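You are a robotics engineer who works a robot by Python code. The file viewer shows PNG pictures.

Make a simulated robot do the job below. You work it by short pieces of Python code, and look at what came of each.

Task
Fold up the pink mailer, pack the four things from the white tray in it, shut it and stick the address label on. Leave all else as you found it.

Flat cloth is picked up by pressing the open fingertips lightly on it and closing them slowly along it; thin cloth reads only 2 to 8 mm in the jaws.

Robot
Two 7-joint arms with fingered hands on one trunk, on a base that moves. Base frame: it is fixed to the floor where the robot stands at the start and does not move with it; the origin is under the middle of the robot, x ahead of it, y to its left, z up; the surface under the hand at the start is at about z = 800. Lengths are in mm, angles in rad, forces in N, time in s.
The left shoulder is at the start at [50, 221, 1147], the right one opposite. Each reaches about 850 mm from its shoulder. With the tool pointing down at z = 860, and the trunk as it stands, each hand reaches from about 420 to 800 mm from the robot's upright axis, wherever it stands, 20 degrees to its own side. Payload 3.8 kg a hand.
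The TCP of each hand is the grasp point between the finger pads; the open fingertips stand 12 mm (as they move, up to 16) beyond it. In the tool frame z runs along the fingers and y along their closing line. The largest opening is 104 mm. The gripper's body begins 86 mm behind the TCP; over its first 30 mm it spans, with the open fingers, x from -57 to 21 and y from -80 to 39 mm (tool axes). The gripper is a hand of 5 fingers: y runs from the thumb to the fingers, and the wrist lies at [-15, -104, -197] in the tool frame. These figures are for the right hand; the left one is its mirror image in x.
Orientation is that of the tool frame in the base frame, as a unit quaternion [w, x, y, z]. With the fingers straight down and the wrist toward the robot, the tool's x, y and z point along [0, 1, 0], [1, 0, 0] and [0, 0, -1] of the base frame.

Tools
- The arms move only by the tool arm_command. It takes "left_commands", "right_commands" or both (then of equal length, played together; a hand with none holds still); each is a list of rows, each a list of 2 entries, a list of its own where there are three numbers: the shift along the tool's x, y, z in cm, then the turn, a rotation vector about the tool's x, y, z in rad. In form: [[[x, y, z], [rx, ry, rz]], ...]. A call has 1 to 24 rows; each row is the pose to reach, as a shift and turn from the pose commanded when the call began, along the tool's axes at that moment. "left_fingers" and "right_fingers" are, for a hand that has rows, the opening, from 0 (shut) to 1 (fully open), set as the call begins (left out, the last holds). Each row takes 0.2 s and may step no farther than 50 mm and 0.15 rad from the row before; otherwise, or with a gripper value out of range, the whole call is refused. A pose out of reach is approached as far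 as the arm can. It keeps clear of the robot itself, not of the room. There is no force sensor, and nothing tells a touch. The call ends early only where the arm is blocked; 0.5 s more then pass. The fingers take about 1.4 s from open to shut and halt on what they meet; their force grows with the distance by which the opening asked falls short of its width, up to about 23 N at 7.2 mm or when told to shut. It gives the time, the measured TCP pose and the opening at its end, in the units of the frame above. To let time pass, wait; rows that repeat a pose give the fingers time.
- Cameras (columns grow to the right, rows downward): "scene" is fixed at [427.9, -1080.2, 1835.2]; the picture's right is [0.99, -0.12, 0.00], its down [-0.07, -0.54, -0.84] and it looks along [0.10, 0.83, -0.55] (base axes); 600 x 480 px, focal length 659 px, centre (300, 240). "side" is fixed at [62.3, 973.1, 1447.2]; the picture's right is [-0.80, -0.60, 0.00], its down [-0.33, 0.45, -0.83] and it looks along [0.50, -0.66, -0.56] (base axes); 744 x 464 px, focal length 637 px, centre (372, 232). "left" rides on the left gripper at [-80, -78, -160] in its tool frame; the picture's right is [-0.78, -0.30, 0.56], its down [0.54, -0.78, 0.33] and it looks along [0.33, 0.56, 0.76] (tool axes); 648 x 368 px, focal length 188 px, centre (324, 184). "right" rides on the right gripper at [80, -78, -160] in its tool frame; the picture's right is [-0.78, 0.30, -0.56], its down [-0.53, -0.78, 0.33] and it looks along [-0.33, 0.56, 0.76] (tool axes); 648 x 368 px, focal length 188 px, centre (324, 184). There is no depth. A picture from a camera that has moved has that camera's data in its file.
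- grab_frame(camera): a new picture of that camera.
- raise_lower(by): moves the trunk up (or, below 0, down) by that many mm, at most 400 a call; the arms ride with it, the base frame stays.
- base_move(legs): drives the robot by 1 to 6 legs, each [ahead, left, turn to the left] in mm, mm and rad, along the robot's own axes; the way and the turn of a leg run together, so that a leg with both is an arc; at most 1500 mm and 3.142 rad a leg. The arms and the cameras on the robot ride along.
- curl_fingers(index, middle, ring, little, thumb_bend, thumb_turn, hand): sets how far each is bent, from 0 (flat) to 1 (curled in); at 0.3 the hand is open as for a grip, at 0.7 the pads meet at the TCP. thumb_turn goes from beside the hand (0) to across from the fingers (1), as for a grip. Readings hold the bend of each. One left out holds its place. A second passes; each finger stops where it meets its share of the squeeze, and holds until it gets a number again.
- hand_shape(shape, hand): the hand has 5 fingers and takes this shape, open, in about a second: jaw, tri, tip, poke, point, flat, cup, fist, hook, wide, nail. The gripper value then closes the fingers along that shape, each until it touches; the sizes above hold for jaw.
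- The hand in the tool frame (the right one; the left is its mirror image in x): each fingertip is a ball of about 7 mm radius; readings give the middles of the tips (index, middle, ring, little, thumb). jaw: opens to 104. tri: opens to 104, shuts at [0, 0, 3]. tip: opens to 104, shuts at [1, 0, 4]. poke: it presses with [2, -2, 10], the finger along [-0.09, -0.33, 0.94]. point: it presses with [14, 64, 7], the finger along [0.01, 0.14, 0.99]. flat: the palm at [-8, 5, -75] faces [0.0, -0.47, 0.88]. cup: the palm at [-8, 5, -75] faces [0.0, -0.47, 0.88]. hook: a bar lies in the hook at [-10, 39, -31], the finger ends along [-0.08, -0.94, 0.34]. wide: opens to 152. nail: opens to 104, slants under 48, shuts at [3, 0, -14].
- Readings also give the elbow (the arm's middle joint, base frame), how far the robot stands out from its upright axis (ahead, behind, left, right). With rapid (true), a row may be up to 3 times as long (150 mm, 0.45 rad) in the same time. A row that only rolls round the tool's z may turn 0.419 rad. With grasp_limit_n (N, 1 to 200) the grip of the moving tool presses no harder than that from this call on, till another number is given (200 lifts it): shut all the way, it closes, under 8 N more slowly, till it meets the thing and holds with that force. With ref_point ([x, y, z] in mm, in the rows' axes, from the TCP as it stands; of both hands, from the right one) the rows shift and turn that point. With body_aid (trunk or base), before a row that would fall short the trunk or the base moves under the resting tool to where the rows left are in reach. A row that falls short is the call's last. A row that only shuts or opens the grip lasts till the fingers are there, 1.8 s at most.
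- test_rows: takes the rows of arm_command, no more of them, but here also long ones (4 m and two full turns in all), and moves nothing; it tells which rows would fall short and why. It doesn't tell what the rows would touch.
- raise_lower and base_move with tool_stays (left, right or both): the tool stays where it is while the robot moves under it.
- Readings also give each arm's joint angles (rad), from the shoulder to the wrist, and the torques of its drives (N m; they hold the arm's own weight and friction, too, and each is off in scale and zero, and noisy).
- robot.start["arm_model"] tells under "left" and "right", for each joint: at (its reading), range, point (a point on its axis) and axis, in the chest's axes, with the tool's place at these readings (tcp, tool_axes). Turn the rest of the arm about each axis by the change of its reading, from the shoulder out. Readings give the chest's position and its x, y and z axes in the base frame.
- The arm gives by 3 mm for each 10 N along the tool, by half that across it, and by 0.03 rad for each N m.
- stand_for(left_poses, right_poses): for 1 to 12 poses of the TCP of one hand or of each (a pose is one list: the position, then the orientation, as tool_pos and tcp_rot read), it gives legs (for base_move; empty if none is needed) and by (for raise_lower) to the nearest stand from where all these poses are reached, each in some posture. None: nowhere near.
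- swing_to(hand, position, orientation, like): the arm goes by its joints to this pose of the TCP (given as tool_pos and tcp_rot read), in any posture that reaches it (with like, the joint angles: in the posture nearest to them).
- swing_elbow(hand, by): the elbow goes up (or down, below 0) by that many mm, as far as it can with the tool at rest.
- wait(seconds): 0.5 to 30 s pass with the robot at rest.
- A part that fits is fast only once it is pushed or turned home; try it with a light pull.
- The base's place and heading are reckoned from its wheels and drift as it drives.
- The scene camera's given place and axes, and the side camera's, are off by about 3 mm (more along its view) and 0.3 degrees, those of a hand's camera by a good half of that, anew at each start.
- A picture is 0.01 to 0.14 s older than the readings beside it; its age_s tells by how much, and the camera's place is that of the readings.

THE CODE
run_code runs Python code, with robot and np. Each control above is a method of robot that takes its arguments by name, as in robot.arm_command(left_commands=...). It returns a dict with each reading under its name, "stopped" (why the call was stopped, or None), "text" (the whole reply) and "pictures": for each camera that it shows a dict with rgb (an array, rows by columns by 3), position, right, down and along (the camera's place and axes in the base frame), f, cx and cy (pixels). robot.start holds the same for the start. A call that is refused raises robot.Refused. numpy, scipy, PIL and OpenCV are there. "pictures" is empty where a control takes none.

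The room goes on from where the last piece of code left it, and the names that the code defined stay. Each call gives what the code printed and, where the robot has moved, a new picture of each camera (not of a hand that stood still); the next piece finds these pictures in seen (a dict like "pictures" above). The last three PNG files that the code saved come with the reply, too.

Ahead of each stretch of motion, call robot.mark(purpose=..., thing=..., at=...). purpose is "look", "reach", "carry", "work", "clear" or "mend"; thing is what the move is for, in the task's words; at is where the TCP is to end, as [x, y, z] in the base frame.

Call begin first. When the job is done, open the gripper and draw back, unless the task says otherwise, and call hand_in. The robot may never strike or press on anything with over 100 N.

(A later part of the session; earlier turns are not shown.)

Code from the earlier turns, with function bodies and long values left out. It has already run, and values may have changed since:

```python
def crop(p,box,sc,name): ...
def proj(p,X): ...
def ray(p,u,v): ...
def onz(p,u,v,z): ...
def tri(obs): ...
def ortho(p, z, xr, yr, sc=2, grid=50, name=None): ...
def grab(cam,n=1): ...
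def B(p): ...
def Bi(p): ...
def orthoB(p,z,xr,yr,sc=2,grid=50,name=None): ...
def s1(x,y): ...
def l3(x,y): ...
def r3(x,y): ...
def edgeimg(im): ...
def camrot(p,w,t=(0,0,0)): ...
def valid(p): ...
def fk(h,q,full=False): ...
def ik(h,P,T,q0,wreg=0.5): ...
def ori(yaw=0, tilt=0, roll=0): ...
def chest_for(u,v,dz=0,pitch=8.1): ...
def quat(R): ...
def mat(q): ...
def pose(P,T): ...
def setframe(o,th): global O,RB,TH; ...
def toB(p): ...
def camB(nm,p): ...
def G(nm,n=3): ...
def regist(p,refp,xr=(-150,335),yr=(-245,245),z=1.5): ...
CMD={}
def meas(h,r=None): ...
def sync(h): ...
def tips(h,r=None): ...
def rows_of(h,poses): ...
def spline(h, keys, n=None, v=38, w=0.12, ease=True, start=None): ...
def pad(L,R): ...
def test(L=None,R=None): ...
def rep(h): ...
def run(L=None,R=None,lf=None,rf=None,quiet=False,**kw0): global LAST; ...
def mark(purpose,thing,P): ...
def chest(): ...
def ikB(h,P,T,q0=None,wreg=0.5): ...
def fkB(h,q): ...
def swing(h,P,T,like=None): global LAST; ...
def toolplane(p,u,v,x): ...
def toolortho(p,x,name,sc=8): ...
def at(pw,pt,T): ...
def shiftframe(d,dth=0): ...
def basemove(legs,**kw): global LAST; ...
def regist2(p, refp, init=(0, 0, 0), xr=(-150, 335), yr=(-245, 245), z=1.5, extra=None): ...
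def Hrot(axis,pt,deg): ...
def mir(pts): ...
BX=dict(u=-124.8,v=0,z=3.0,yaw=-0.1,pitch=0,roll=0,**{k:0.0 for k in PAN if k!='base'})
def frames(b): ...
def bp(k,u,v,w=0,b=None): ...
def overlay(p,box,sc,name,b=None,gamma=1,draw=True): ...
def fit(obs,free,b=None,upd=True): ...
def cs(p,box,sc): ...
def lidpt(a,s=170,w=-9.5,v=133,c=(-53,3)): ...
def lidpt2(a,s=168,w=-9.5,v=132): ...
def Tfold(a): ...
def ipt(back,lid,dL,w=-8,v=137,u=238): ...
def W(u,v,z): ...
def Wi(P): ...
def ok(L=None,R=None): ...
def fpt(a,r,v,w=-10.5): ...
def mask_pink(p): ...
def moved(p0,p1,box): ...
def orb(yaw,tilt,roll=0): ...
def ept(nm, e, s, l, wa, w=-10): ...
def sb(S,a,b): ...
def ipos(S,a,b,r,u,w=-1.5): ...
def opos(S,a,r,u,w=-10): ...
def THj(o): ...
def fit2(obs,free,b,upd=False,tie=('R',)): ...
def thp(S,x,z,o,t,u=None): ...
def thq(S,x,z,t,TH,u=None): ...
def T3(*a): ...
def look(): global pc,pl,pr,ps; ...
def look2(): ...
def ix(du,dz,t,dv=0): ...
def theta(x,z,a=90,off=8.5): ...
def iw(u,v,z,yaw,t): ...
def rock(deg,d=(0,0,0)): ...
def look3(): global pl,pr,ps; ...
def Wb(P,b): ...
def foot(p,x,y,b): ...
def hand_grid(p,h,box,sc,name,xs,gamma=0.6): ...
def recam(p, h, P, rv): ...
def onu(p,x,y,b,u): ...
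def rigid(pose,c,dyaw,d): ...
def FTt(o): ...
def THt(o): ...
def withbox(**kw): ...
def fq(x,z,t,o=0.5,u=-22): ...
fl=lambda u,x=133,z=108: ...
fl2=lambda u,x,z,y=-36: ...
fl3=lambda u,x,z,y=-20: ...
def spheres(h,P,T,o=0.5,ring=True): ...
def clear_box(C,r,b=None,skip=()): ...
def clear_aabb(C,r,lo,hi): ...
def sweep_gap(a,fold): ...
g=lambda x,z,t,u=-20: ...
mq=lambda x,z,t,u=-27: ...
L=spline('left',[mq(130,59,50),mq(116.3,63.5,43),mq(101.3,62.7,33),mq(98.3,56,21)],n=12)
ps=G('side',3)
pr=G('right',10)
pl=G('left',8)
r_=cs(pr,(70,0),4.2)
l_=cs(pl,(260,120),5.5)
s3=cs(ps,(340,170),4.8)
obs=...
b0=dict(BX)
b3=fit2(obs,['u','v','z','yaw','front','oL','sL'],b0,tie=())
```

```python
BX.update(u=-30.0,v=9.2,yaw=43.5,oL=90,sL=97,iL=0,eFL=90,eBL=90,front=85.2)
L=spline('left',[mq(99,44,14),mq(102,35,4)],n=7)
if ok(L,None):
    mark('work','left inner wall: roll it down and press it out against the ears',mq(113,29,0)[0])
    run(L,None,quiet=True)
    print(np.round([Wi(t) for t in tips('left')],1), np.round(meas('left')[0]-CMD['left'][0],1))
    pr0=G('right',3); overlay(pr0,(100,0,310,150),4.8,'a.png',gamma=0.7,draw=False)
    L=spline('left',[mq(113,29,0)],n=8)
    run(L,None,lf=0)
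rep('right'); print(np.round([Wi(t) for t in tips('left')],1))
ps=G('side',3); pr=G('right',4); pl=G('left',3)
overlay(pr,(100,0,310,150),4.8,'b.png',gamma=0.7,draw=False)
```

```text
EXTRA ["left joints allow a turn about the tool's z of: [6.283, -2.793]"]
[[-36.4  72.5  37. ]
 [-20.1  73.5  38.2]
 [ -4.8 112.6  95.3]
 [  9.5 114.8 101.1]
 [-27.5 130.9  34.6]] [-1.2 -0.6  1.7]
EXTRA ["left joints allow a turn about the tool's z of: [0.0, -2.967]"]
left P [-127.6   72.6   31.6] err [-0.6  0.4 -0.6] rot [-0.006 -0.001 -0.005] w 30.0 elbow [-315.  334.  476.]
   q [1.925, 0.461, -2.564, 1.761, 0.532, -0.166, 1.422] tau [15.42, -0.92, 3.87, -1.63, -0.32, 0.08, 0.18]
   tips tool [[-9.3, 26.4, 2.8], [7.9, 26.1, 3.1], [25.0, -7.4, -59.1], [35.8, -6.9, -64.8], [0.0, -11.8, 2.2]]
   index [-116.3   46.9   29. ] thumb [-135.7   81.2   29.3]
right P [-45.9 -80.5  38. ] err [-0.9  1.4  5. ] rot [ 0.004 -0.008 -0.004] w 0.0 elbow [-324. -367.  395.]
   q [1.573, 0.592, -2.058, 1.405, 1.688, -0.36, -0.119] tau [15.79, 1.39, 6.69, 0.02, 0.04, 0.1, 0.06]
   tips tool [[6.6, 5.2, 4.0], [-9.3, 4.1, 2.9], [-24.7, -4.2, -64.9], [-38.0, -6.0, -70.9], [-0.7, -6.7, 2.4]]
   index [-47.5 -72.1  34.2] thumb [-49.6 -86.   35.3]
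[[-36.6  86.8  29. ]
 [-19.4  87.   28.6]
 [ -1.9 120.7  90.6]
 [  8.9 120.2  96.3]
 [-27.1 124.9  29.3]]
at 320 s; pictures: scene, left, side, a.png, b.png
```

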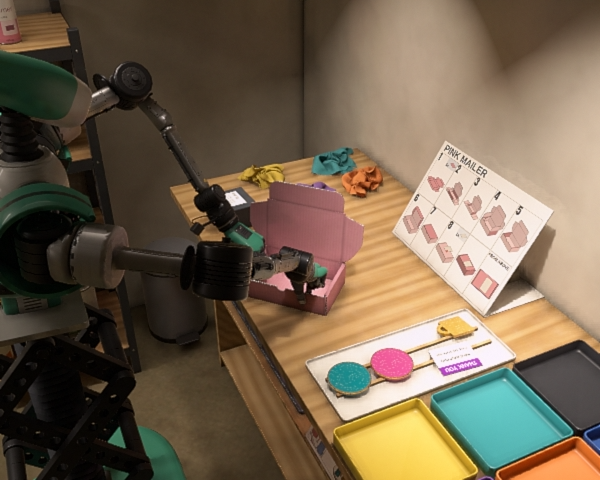

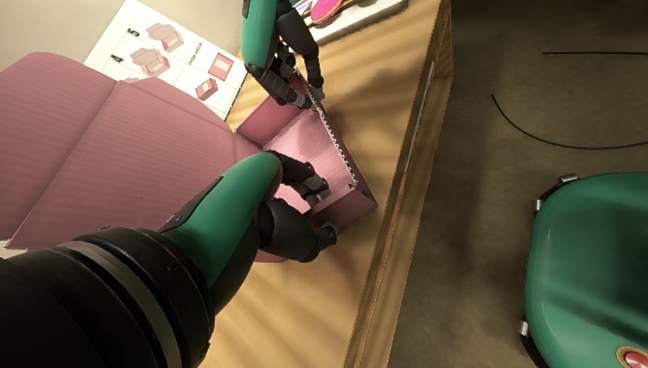

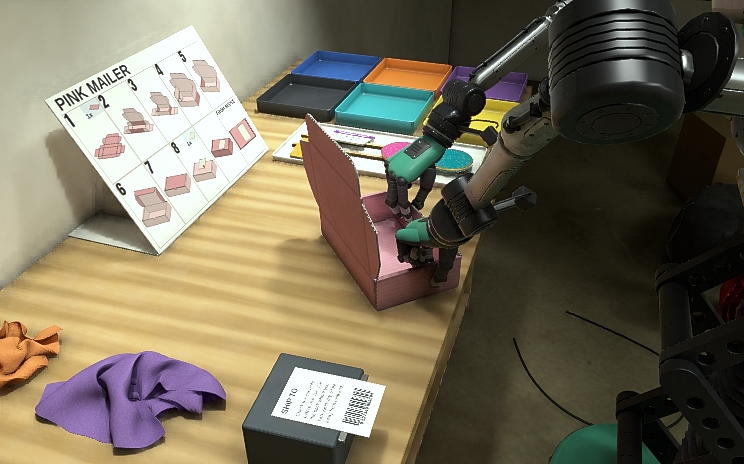

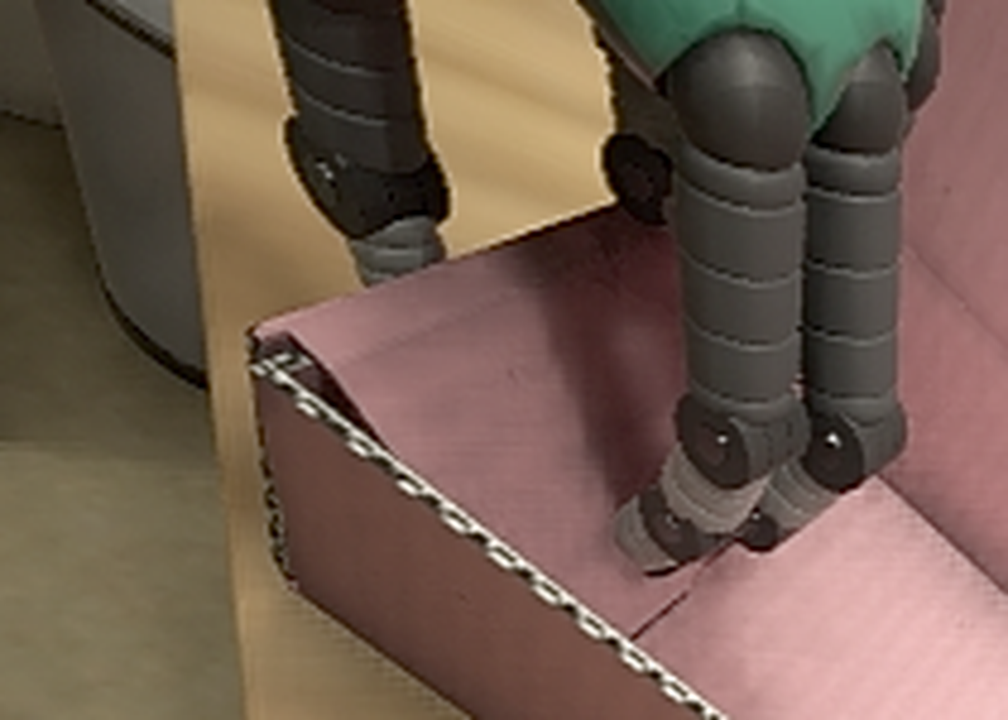

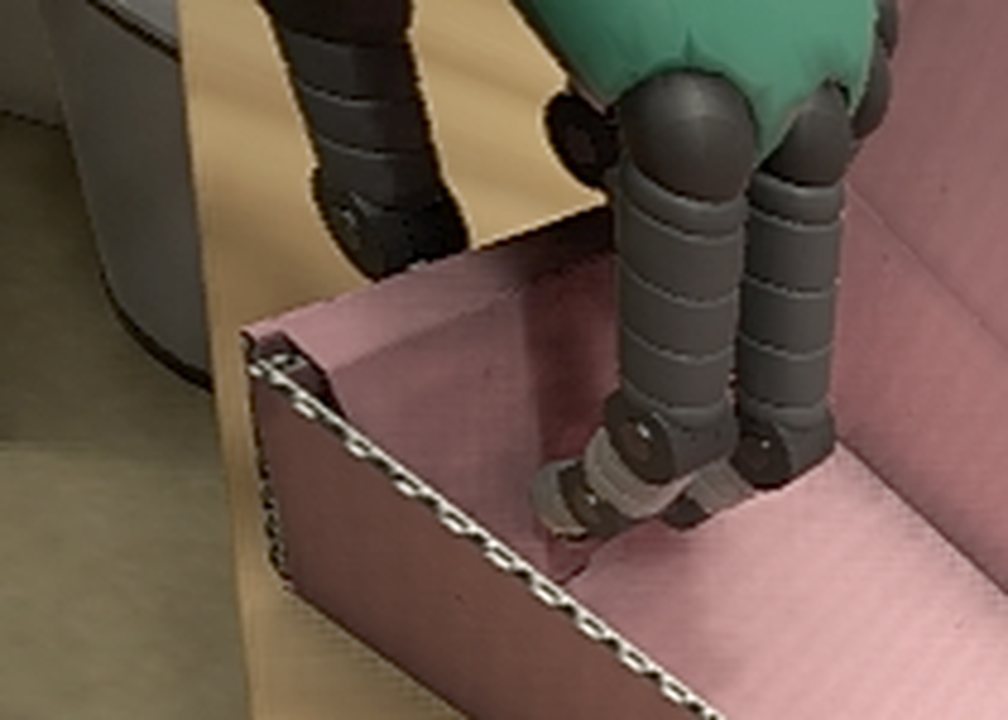

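```python
LAST=robot.curl_fingers(hand='left',index=0.7,middle=0.7,thumb_bend=0.7)
rep('left'); print(LAST['left_bend']); print(np.round([Wi(t) for t in tips('left')],1))
pr=G('right',4); overlay(pr,(130,20,280,140),6.8,'b.png',gamma=0.7,draw=False)
```

```text
left P [-127.7   71.7   33.5] err [-0.6 -0.6  1.3] rot [-0.006 -0.001 -0.006] w 19.1 elbow [-314.  334.  478.]
   q [1.93, 0.461, -2.564, 1.763, 0.534, -0.164, 1.422] tau [14.88, 0.04, 3.06, -2.44, -0.42, -0.25, 0.01]
   tips tool [[-6.9, 21.1, 4.8], [12.3, 21.3, 6.2], [24.9, -6.2, -62.2], [37.2, -5.2, -66.8], [0.6, -11.8, 4.3]]
   index [-118.3   51.5   28.8] thumb [-135.3   80.6   29.1]
[0.59, 0.58, 0.99, 1.0, 0.72, 1.0]
[[-34.9  91.4  28.8]
 [-15.7  91.1  27.4]
 [ -2.7 118.9  95.6]
 [  9.6 117.8 100.2]
 [-27.2 124.3  29.1]]
at 321 s; pictures: scene, left, side, b.png
```

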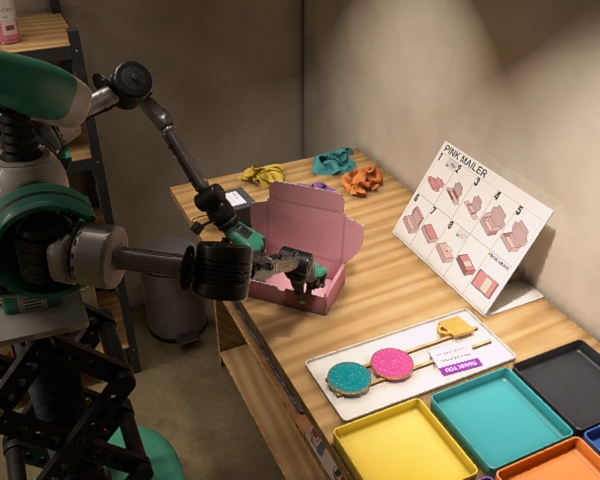

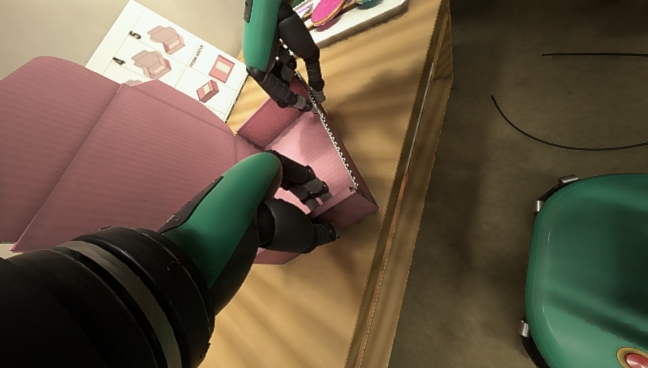

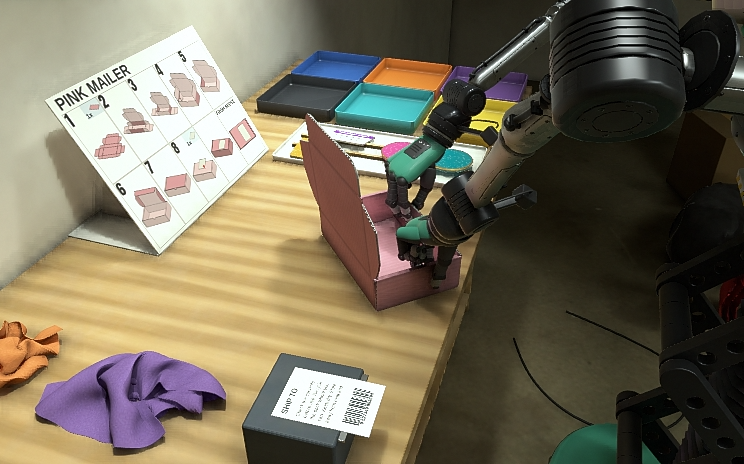

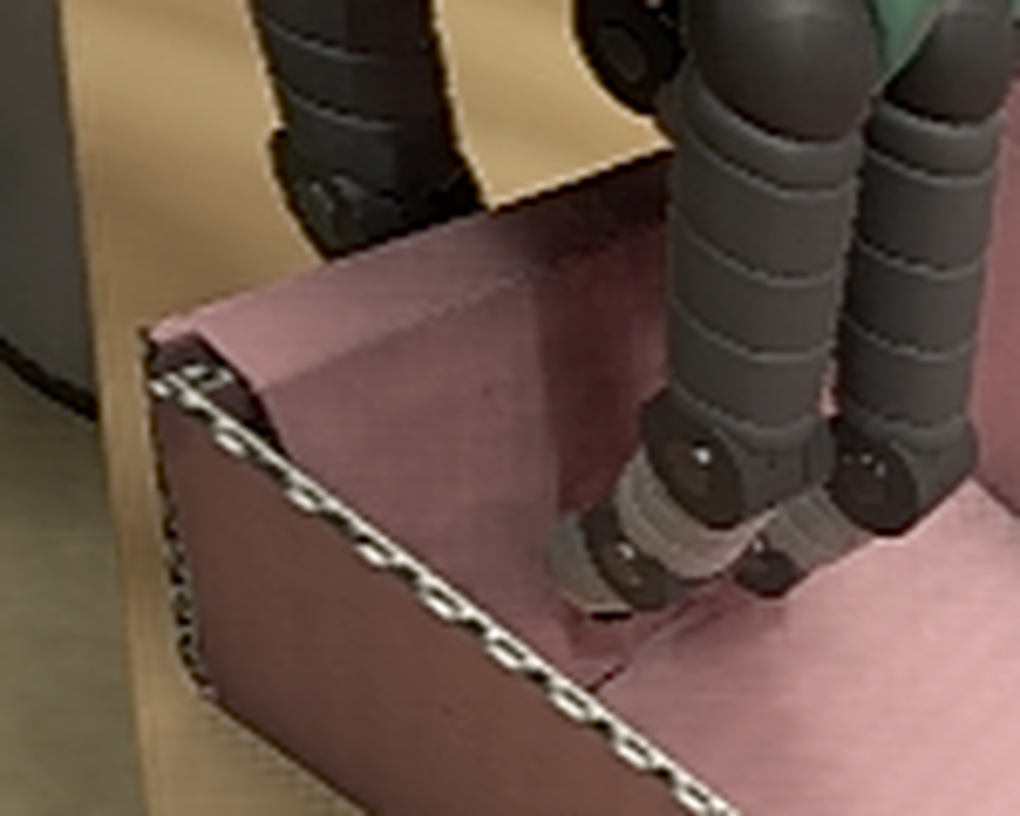

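```python
mark('work','left inner wall: press it out against the ears',mq(131,31,4)[0])
L=spline('left',[mq(131,31,4)],n=8)
if ok(L,None): run(L,None)
rep('right'); print(LAST['left_bend']); print(np.round([Wi(t) for t in tips('left')],1))
pr=G('right',4); overlay(pr,(130,20,280,140),6.8,'b.png',gamma=0.7,draw=False)
ps=G('side',3); overlay(ps,(300,160,510,340),4.8,'a.png')
```

```text
EXTRA ["left joints allow a turn about the tool's z of: [0.175, -2.793]"]
left P [-139.5   82.    36. ] err [ 0.1 -3.5  1.8] rot [-0.006 -0.002 -0.01 ] w 18.3 elbow [-336.  378.  455.]
   q [1.871, 0.648, -2.459, 1.859, 0.461, -0.23, 1.316] tau [13.54, 1.46, 1.97, -0.62, -0.18, -0.66, -0.02]
   tips tool [[-7.1, 25.0, 5.6], [12.3, 25.5, 6.7], [24.9, -6.2, -62.2], [37.2, -5.2, -66.8], [0.6, -7.3, 4.3]]
   index [-127.4   58.6   32.3] thumb [-143.8   87.5   31.2]
right P [-47.8 -77.4  38.1] err [-2.7  4.5  5.1] rot [ 0.007 -0.003  0.003] w 0.0 elbow [-320. -367.  393.]
   q [1.592, 0.597, -2.061, 1.429, 1.679, -0.363, -0.099] tau [17.24, 6.12, 5.31, -4.85, -0.84, -0.26, -0.45]
   tips tool [[7.3, 6.2, 4.6], [-8.8, 5.5, 3.9], [-24.7, -4.2, -64.9], [-38.0, -6.0, -70.9], [-0.2, -7.2, 2.0]]
   index [-49.3 -67.8  33.8] thumb [-52.2 -83.   35.8]
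[0.55, 0.54, 0.99, 1.0, 0.73, 1.0]
[[-36.7 102.9  32.3]
 [-17.3 102.1  31.2]
 [ -4.2 138.7  97.5]
 [  8.1 138.  102.1]
 [-28.6 135.1  31.2]]
at 323 s; pictures: scene, right, left, side, b.png, a.png
```

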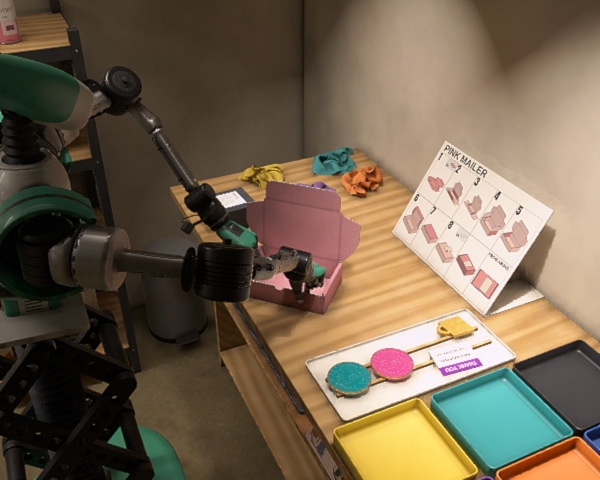

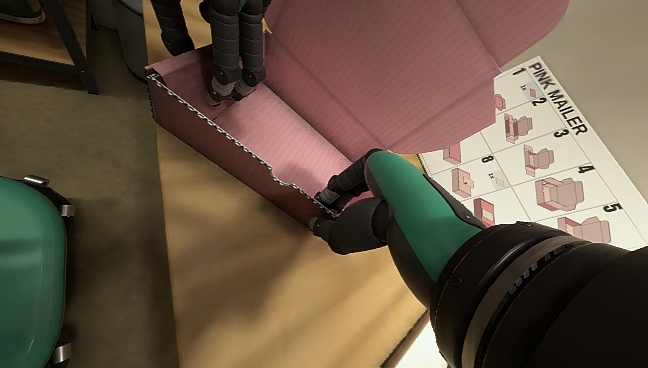

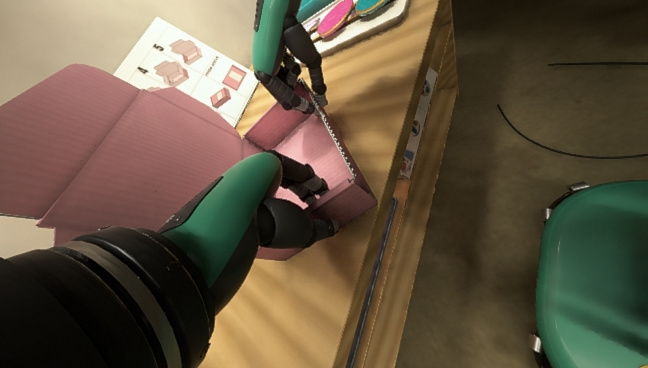

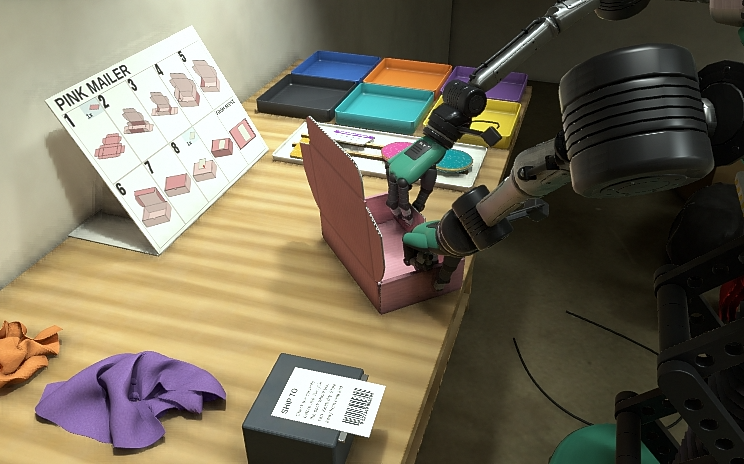

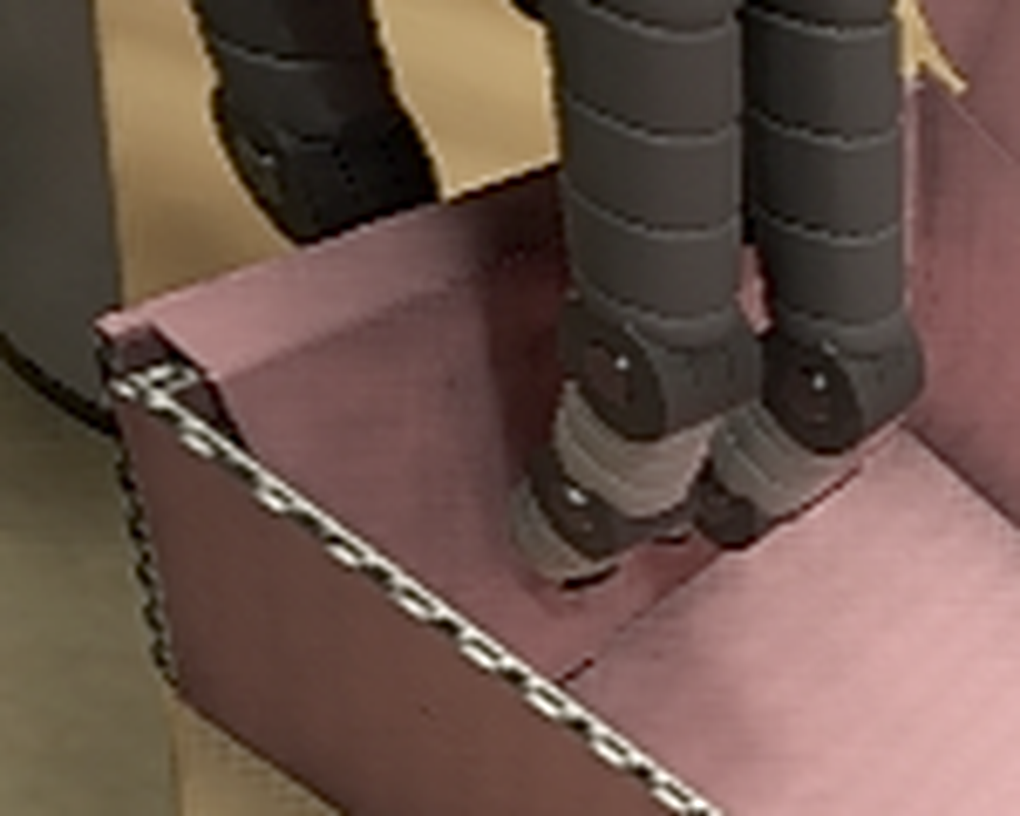

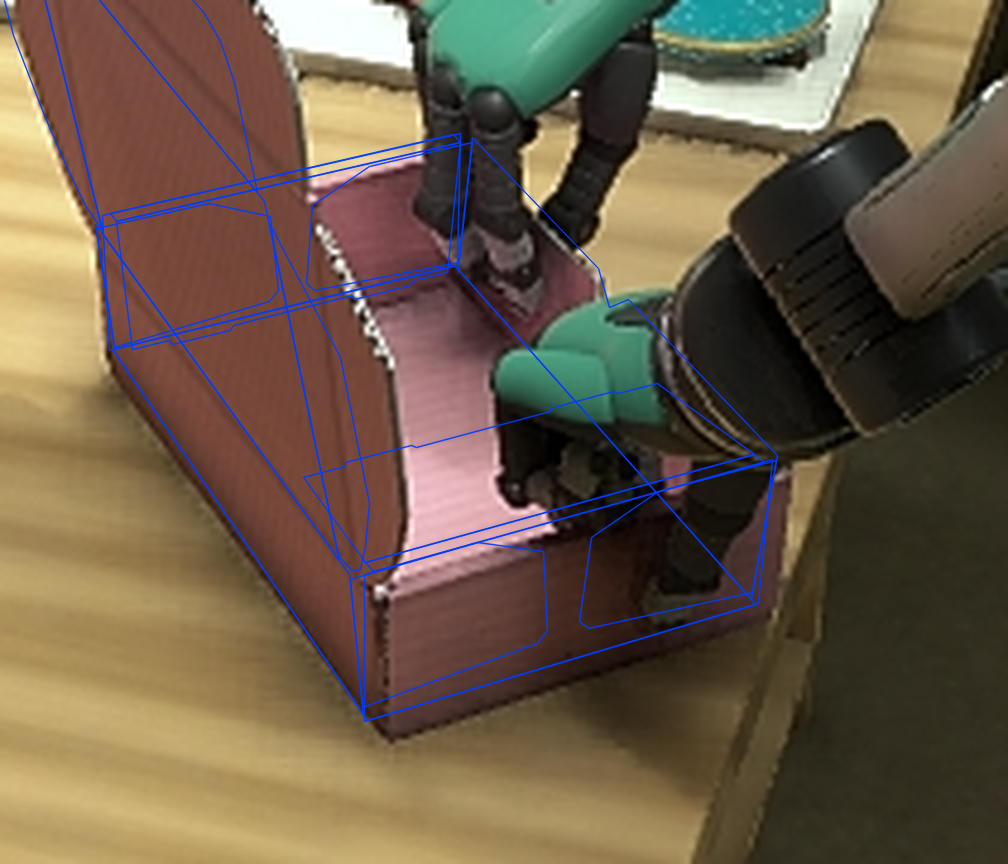

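```python
FT6=np.array([0,20,5.5])
fz=lambda x,z,t,u=-27: at(W(u,x,z),FT6,orb(-90,t))
path=[fz(88,30,-2),fz(84,22,-14),fz(86,18,-22),fz(101,18,-22),fz(122,19,-22)]
L=spline('left',path,n=16)
print(ok(L,None))
print(LAST['trunk travel left (down, up)'],LAST['chest position'])
q=LAST['left_joint angles']
for P,T in L[::3]:
    q,e=ikB('left',P,T,q); print(np.round(q,2),round(e,1))
```

```text
True
[-296.0, 160.0] [13.1, 69.7, 1223.5]
[ 1.89  0.6  -2.49  1.84  0.5  -0.23  1.32] 0.0
[ 1.95  0.42 -2.54  1.73  1.12 -0.21  0.89] 0.0
[ 1.88  0.41 -2.42  1.64  1.54 -0.38  0.45] 0.0
[ 1.84  0.38 -2.36  1.55  1.7  -0.54  0.29] 0.0
[ 1.82  0.35 -2.34  1.51  1.77 -0.64  0.23] 0.0
[ 1.87  0.42 -2.39  1.62  1.71 -0.6   0.29] 0.0
at 323 s; pictures: scene, side
```

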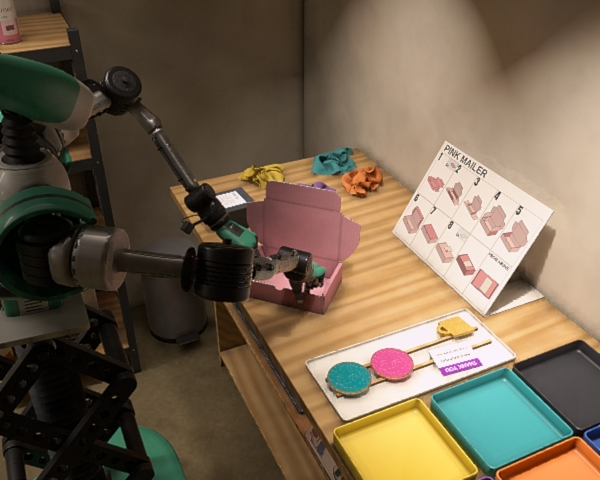

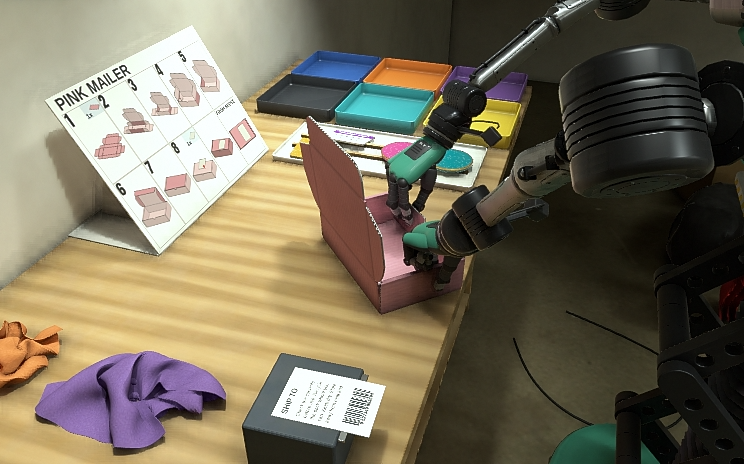

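```python
mark('work','left inner wall: press its foot out to the slots',fz(118,19,-22)[0])
LAST=robot.curl_fingers(hand='left',index=0.6,middle=0.6,thumb_bend=0.5)
L=spline('left',[fz(89,30,-2),fz(85,22,-14),fz(88,18,-22),fz(103,18,-22),fz(118,19,-22)],n=16)
if ok(L,None): run(L,None)
rep('right'); print(LAST['left_bend']); print(np.round([Wi(t) for t in tips('left')],1))
pr=G('right',4); overlay(pr,(130,20,280,140),6.8,'b.png',gamma=0.7,draw=False)
ps=G('side',3); overlay(ps,(300,160,510,340),4.8,'a.png')
```

```text
EXTRA ["left joints allow a turn about the tool's z of: [1.571, -2.618]"]
left P [-139.7   82.5   37.4] err [ 2.4 -5.7  5.8] rot [-0.019 -0.013 -0.004] w 44.8 elbow [-313.  339.  428.]
   q [1.742, 0.503, -2.187, 1.604, 1.569, -0.728, 0.288] tau [10.69, 4.34, -0.8, -0.84, -0.4, -2.92, -0.42]
   tips tool [[-5.1, 25.8, 3.6], [9.6, 27.7, 3.0], [24.9, -6.2, -62.2], [37.2, -5.2, -66.8], [3.6, -32.7, 2.7]]
   index [-127.8   62.3   24.9] thumb [-158.7  107.9   46.4]
right P [-50.2 -75.3  38.8] err [-5.2  6.6  5.8] rot [0.009 0.    0.005] w 0.0 elbow [-321. -366.  393.]
   q [1.583, 0.592, -2.061, 1.424, 1.682, -0.361, -0.103] tau [18.86, 8.82, 4.18, -7.2, -1.44, -0.24, -0.61]
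   tips tool [[5.7, 5.0, 4.5], [-8.0, 4.5, 4.4], [-24.7, -4.2, -64.9], [-38.0, -6.0, -70.9], [-0.2, -7.2, 2.0]]
   index [-51.3 -67.7  34.5] thumb [-54.6 -80.9  36.5]
[0.55, 0.56, 0.99, 1.0, 0.53, 1.0]
[[-34.4 105.8  24.9]
 [-19.7 103.8  24.8]
 [ -4.1 112.4  97.7]
 [  8.2 109.7 101.6]
 [-25.4 160.2  46.4]]
at 328 s; pictures: scene, left, side, b.png, a.png
```

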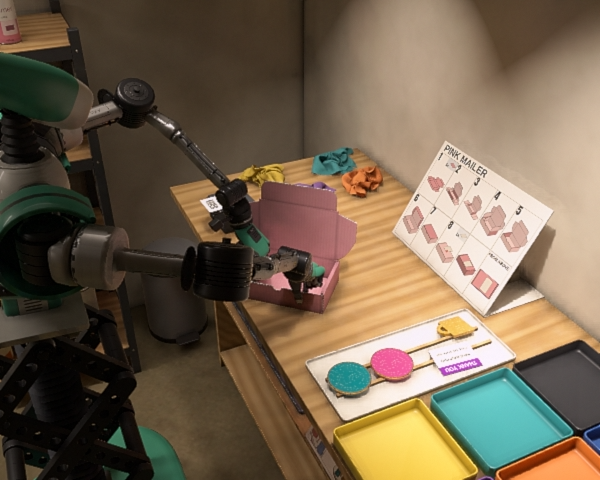

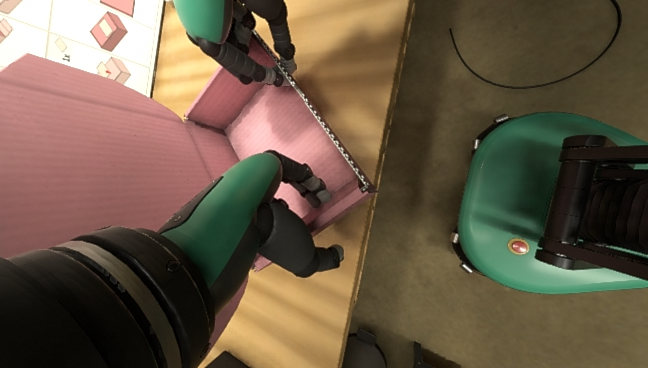

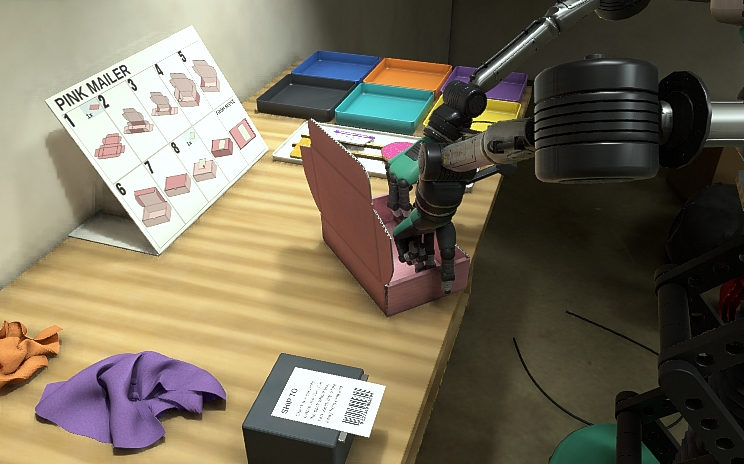

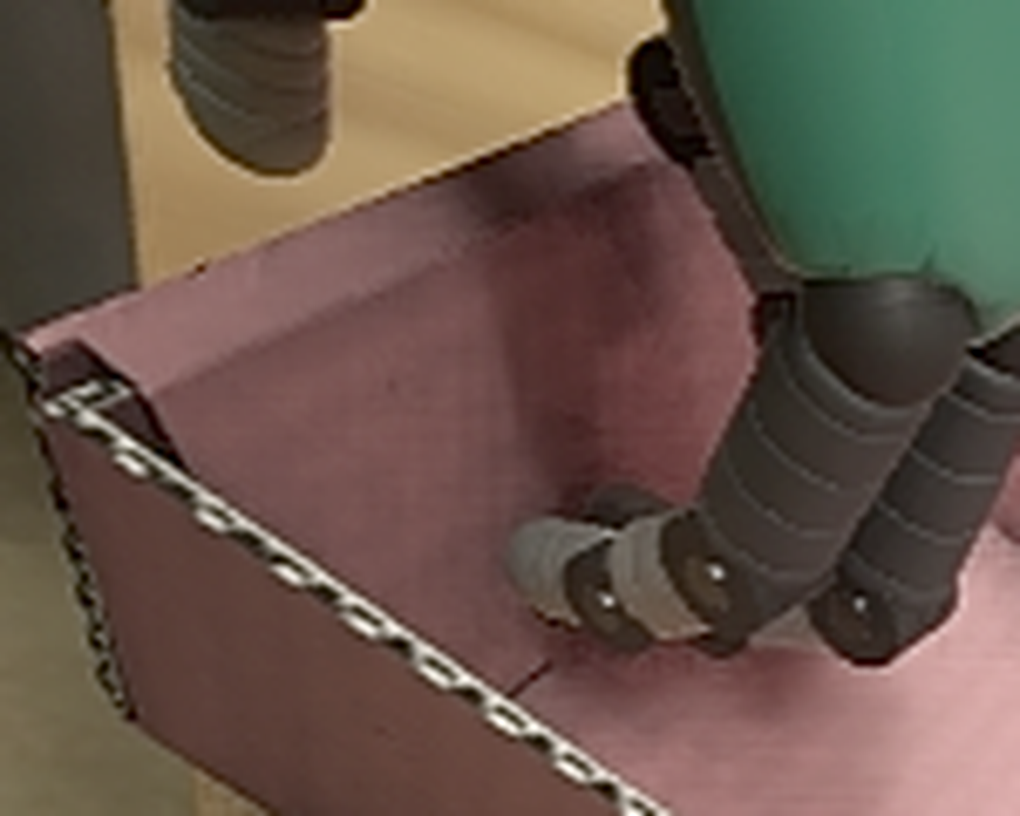

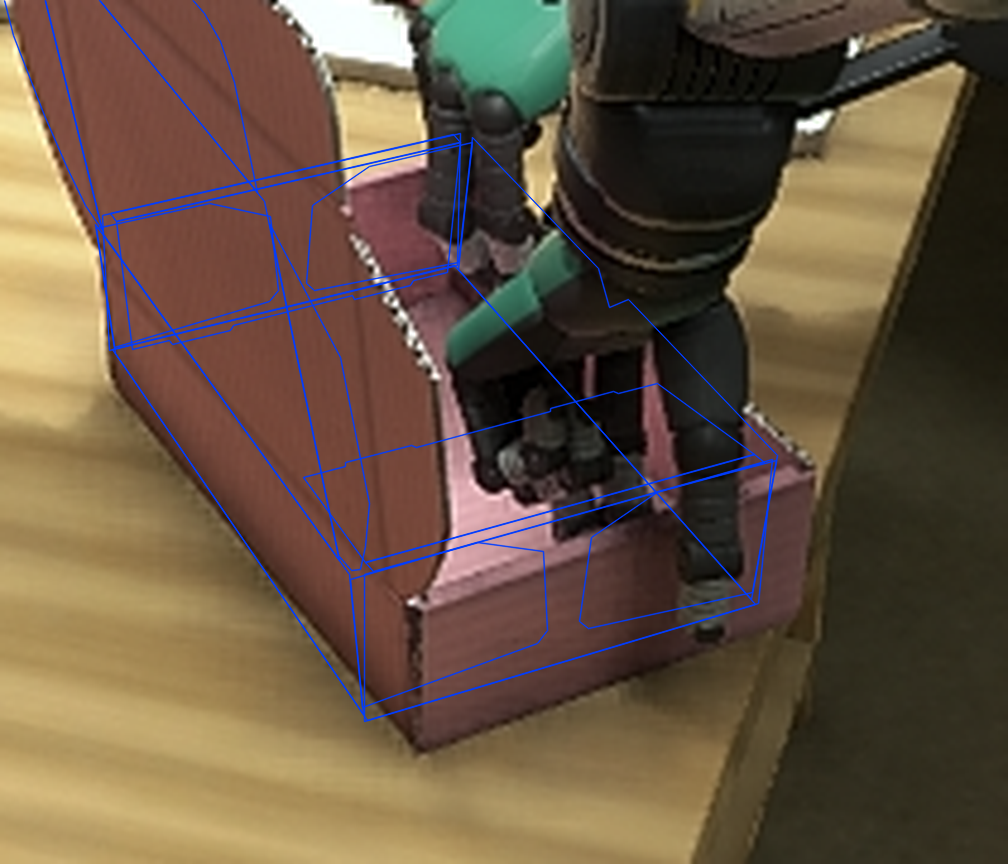

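```python
pr=G('right',8); pl=G('left',8)
r_=cs(pr,(130,20),6.8); s3=cs(ps,(300,160),4.8)
overlay(pl,(290,150,390,240),10,'c.png',gamma=0.6,draw=False)
obs=[r_(15,342,'oL',-73,176),r_(50,405,'front',-131,113),r_(130,712,'oL',-73,116),s3(418,603,'oL',73,176),s3(422,750,'oL',73,116),s3(812,472,'oL',-73,176),s3(795,622,'oL',-73,116),s3(112,378,'oR',73,-116),
     r_(150,402,'iL',-70,182),r_(553,663,'iL',-26,242)]
b0=dict(BX); b0.update(oL=88,sL=115,iL=48)
b3=fit2(obs,['u','v','z','yaw','front','oL','sL','iL'],b0,tie=())
F=frames(b3)
for k,u,v in [('oL',0,176),('iL',0,182),('iL',0,242)]: print(k,np.round(Wb((F[k]@[u,v,0,1])[:3],b3),1))
print(np.round([Wb(t,b3) for t in tips('left')],1))
overlay(pr,(120,40,220,140),10,'b.png',gamma=0.6,b=b3)
overlay(pr,(120,40,220,140),10,'a.png',gamma=0.6,draw=False)
```

```text
{'u': -41.2, 'v': 18.5, 'z': 2.1, 'yaw': 47.2, 'front': 85.5, 'oL': 89.1, 'sL': 109.3, 'iL': 51.1} res [3.4, 0.7, -0.3, -0.6, -0.6, 1.6, 0.2, 0.4, -1.5, 0.2, 0.0, 0.1, 0.0, -1.5, 0.4, 0.8, -3.1, -1.2, 0.1, -0.2]
oL [  0.  116.9  63. ]
iL [ -0.  111.2  61.1]
iL [ 0.  90.2  4.9]
[[-26.8  93.3  25.8]
 [-12.2  90.3  25.7]
 [  3.9  97.9  98.6]
 [ 16.   94.5 102.5]
 [-14.3 147.   47.4]]
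at 328 s; pictures: c.png, b.png, a.png
```

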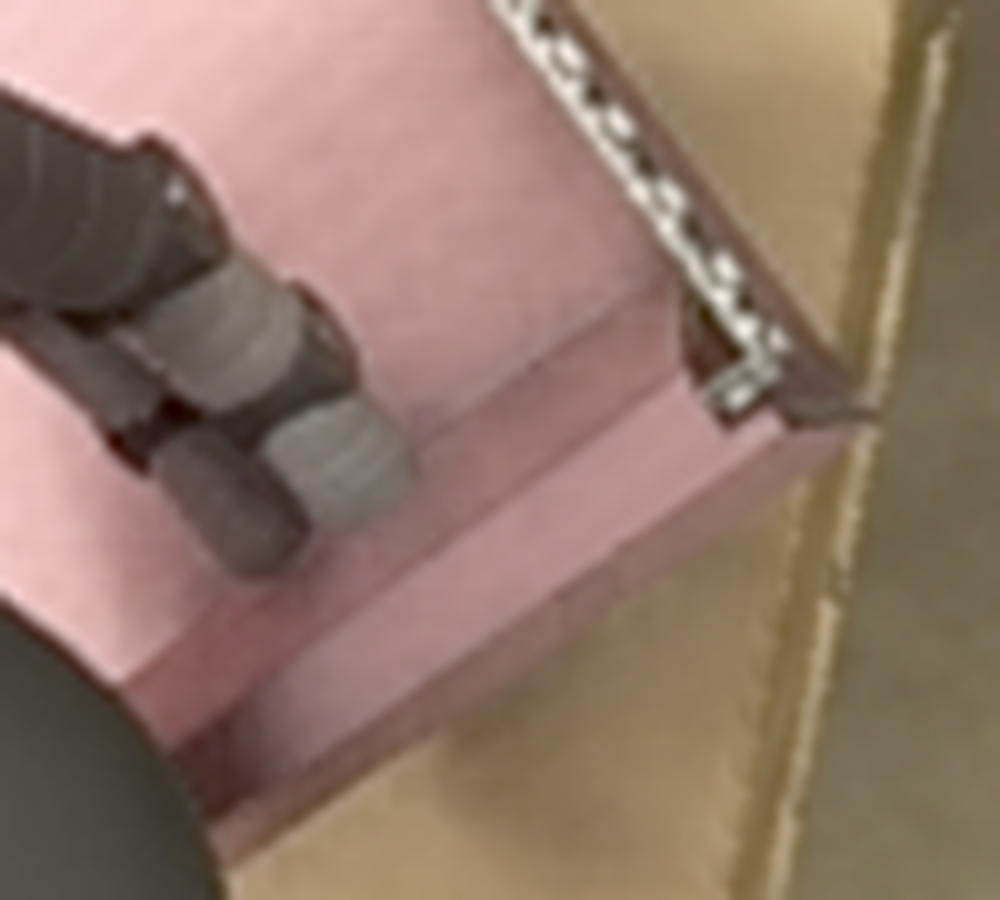

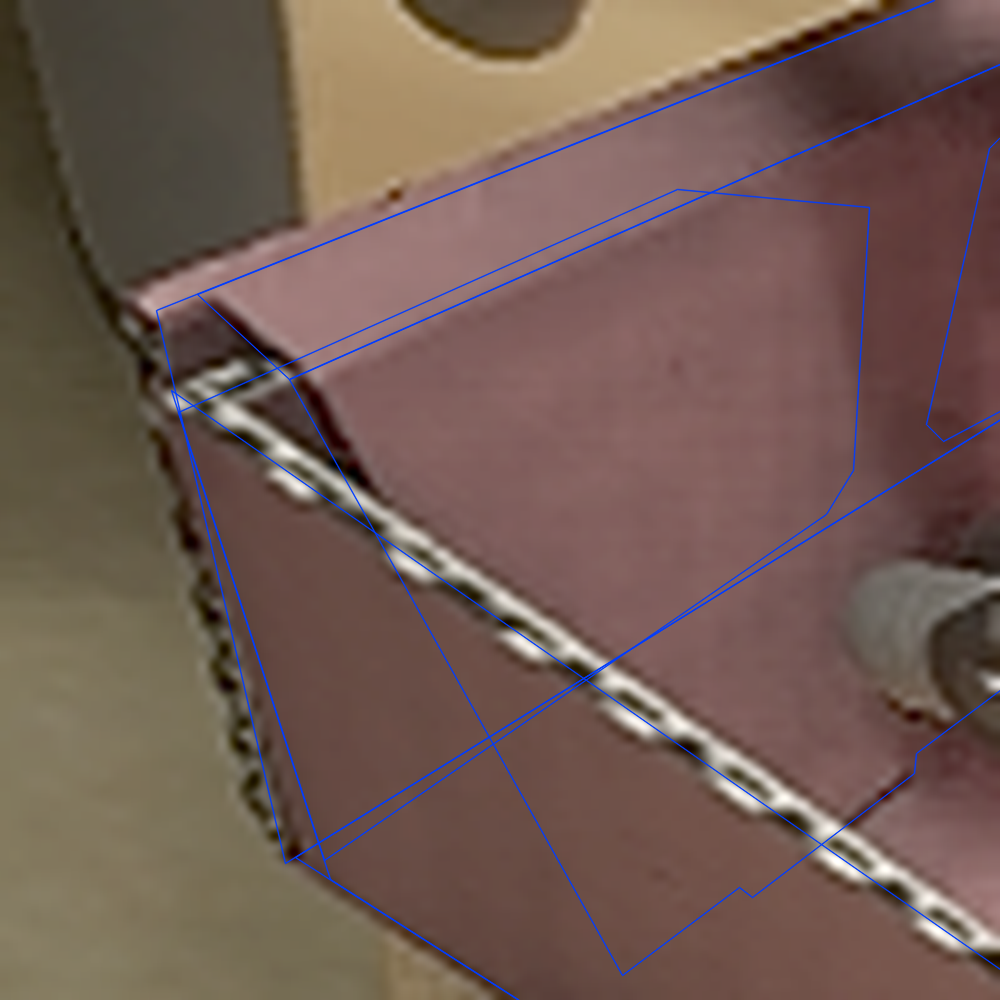

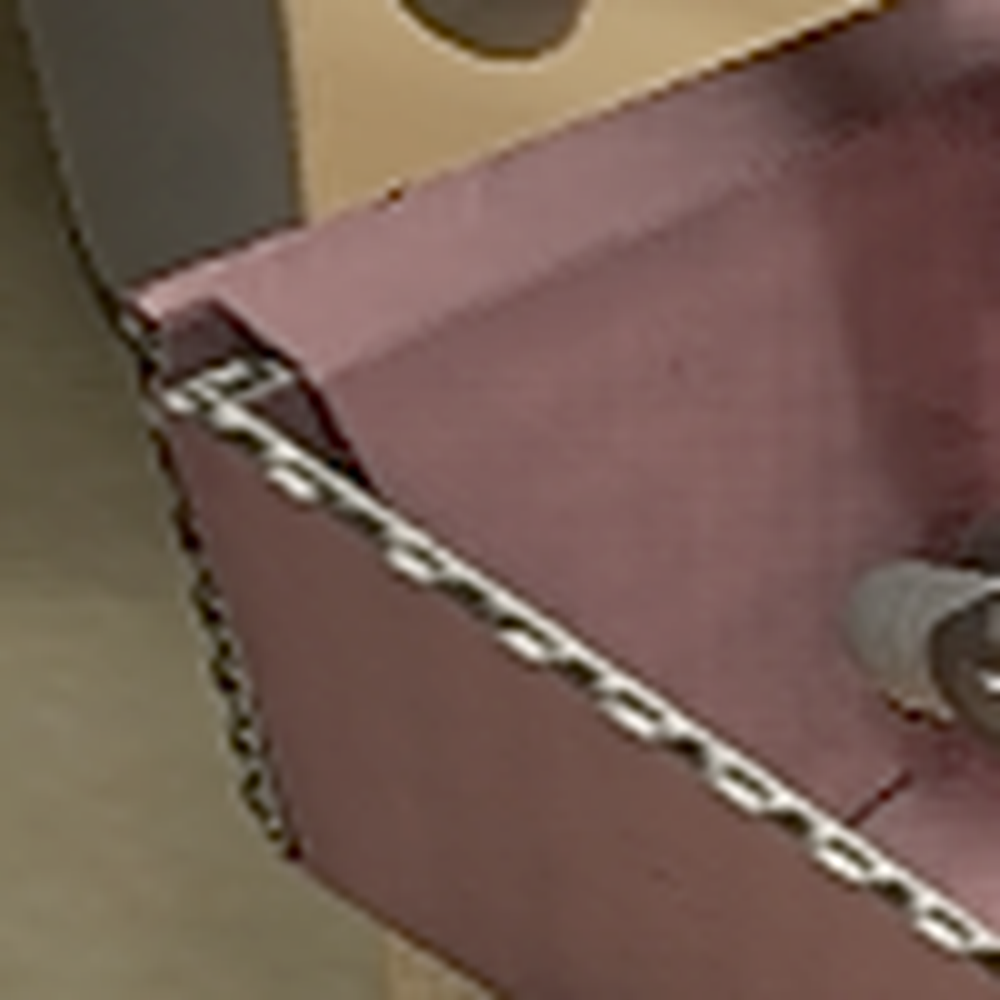

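```python
mark('mend','left inner wall: grip it lower, at its foot',fz(87,25,-20)[0])
L=spline('left',[fz(87,25,-20)],n=6)
run(L,None,quiet=True)
LAST=robot.curl_fingers(hand='left',index=0.66,middle=0.66,ring=0.66,little=0.45,thumb_bend=0.46)
rep('left'); rep('right'); print(LAST['left_bend']); print(np.round([Wi(t) for t in tips('left')],1))
pr=G('right',4); overlay(pr,(120,20,280,150),6.4,'b.png',gamma=0.7,draw=False)
ps=G('side',3); overlay(ps,(300,160,510,340),4.8,'a.png')
```

```text
EXTRA ["left joints allow a turn about the tool's z of: [1.396, -2.269]"]
left P [-123.4   66.6   36.7] err [-2.3  0.6 -0.3] rot [ 0.002  0.005 -0.007] w 45.2 elbow [-304.  323.  423.]
   q [1.712, 0.45, -2.152, 1.518, 1.599, -0.74, 0.251] tau [16.83, 0.3, 4.38, -1.31, -0.3, 0.21, 0.03]
   tips tool [[-4.2, 16.2, 4.3], [11.9, 12.4, 5.1], [24.7, -1.6, -35.9], [39.1, -2.5, -44.5], [5.4, -42.9, 1.4]]
   index [-117.1   53.7   27.1] thumb [-147.3  100.1   50.2]
right P [-46.9 -82.3  37.4] err [-1.9 -0.4  4.4] rot [ 0.003 -0.003 -0.002] w 0.0 elbow [-322. -368.  393.]
   q [1.581, 0.597, -2.059, 1.417, 1.686, -0.365, -0.115] tau [16.9, 1.54, 7.91, -1.16, -0.11, 0.53, 0.07]
   tips tool [[9.8, 4.3, 4.4], [-8.5, 3.6, 3.4], [-24.7, -4.2, -64.9], [-38.0, -6.0, -70.9], [-0.1, -8.4, 1.5]]
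   index [-51.5 -72.5  33.2] thumb [-52.2 -88.7  35.6]
[0.62, 0.66, 0.84, 0.85, 0.46, 1.0]
[[-32.6  92.3  27.1]
 [-16.4  96.   27.6]
 [ -3.6  94.8  70.9]
 [ 10.8  92.6  79.2]
 [-22.5 146.6  50.2]]
at 331 s; pictures: scene, right, left, side, b.png, a.png
```

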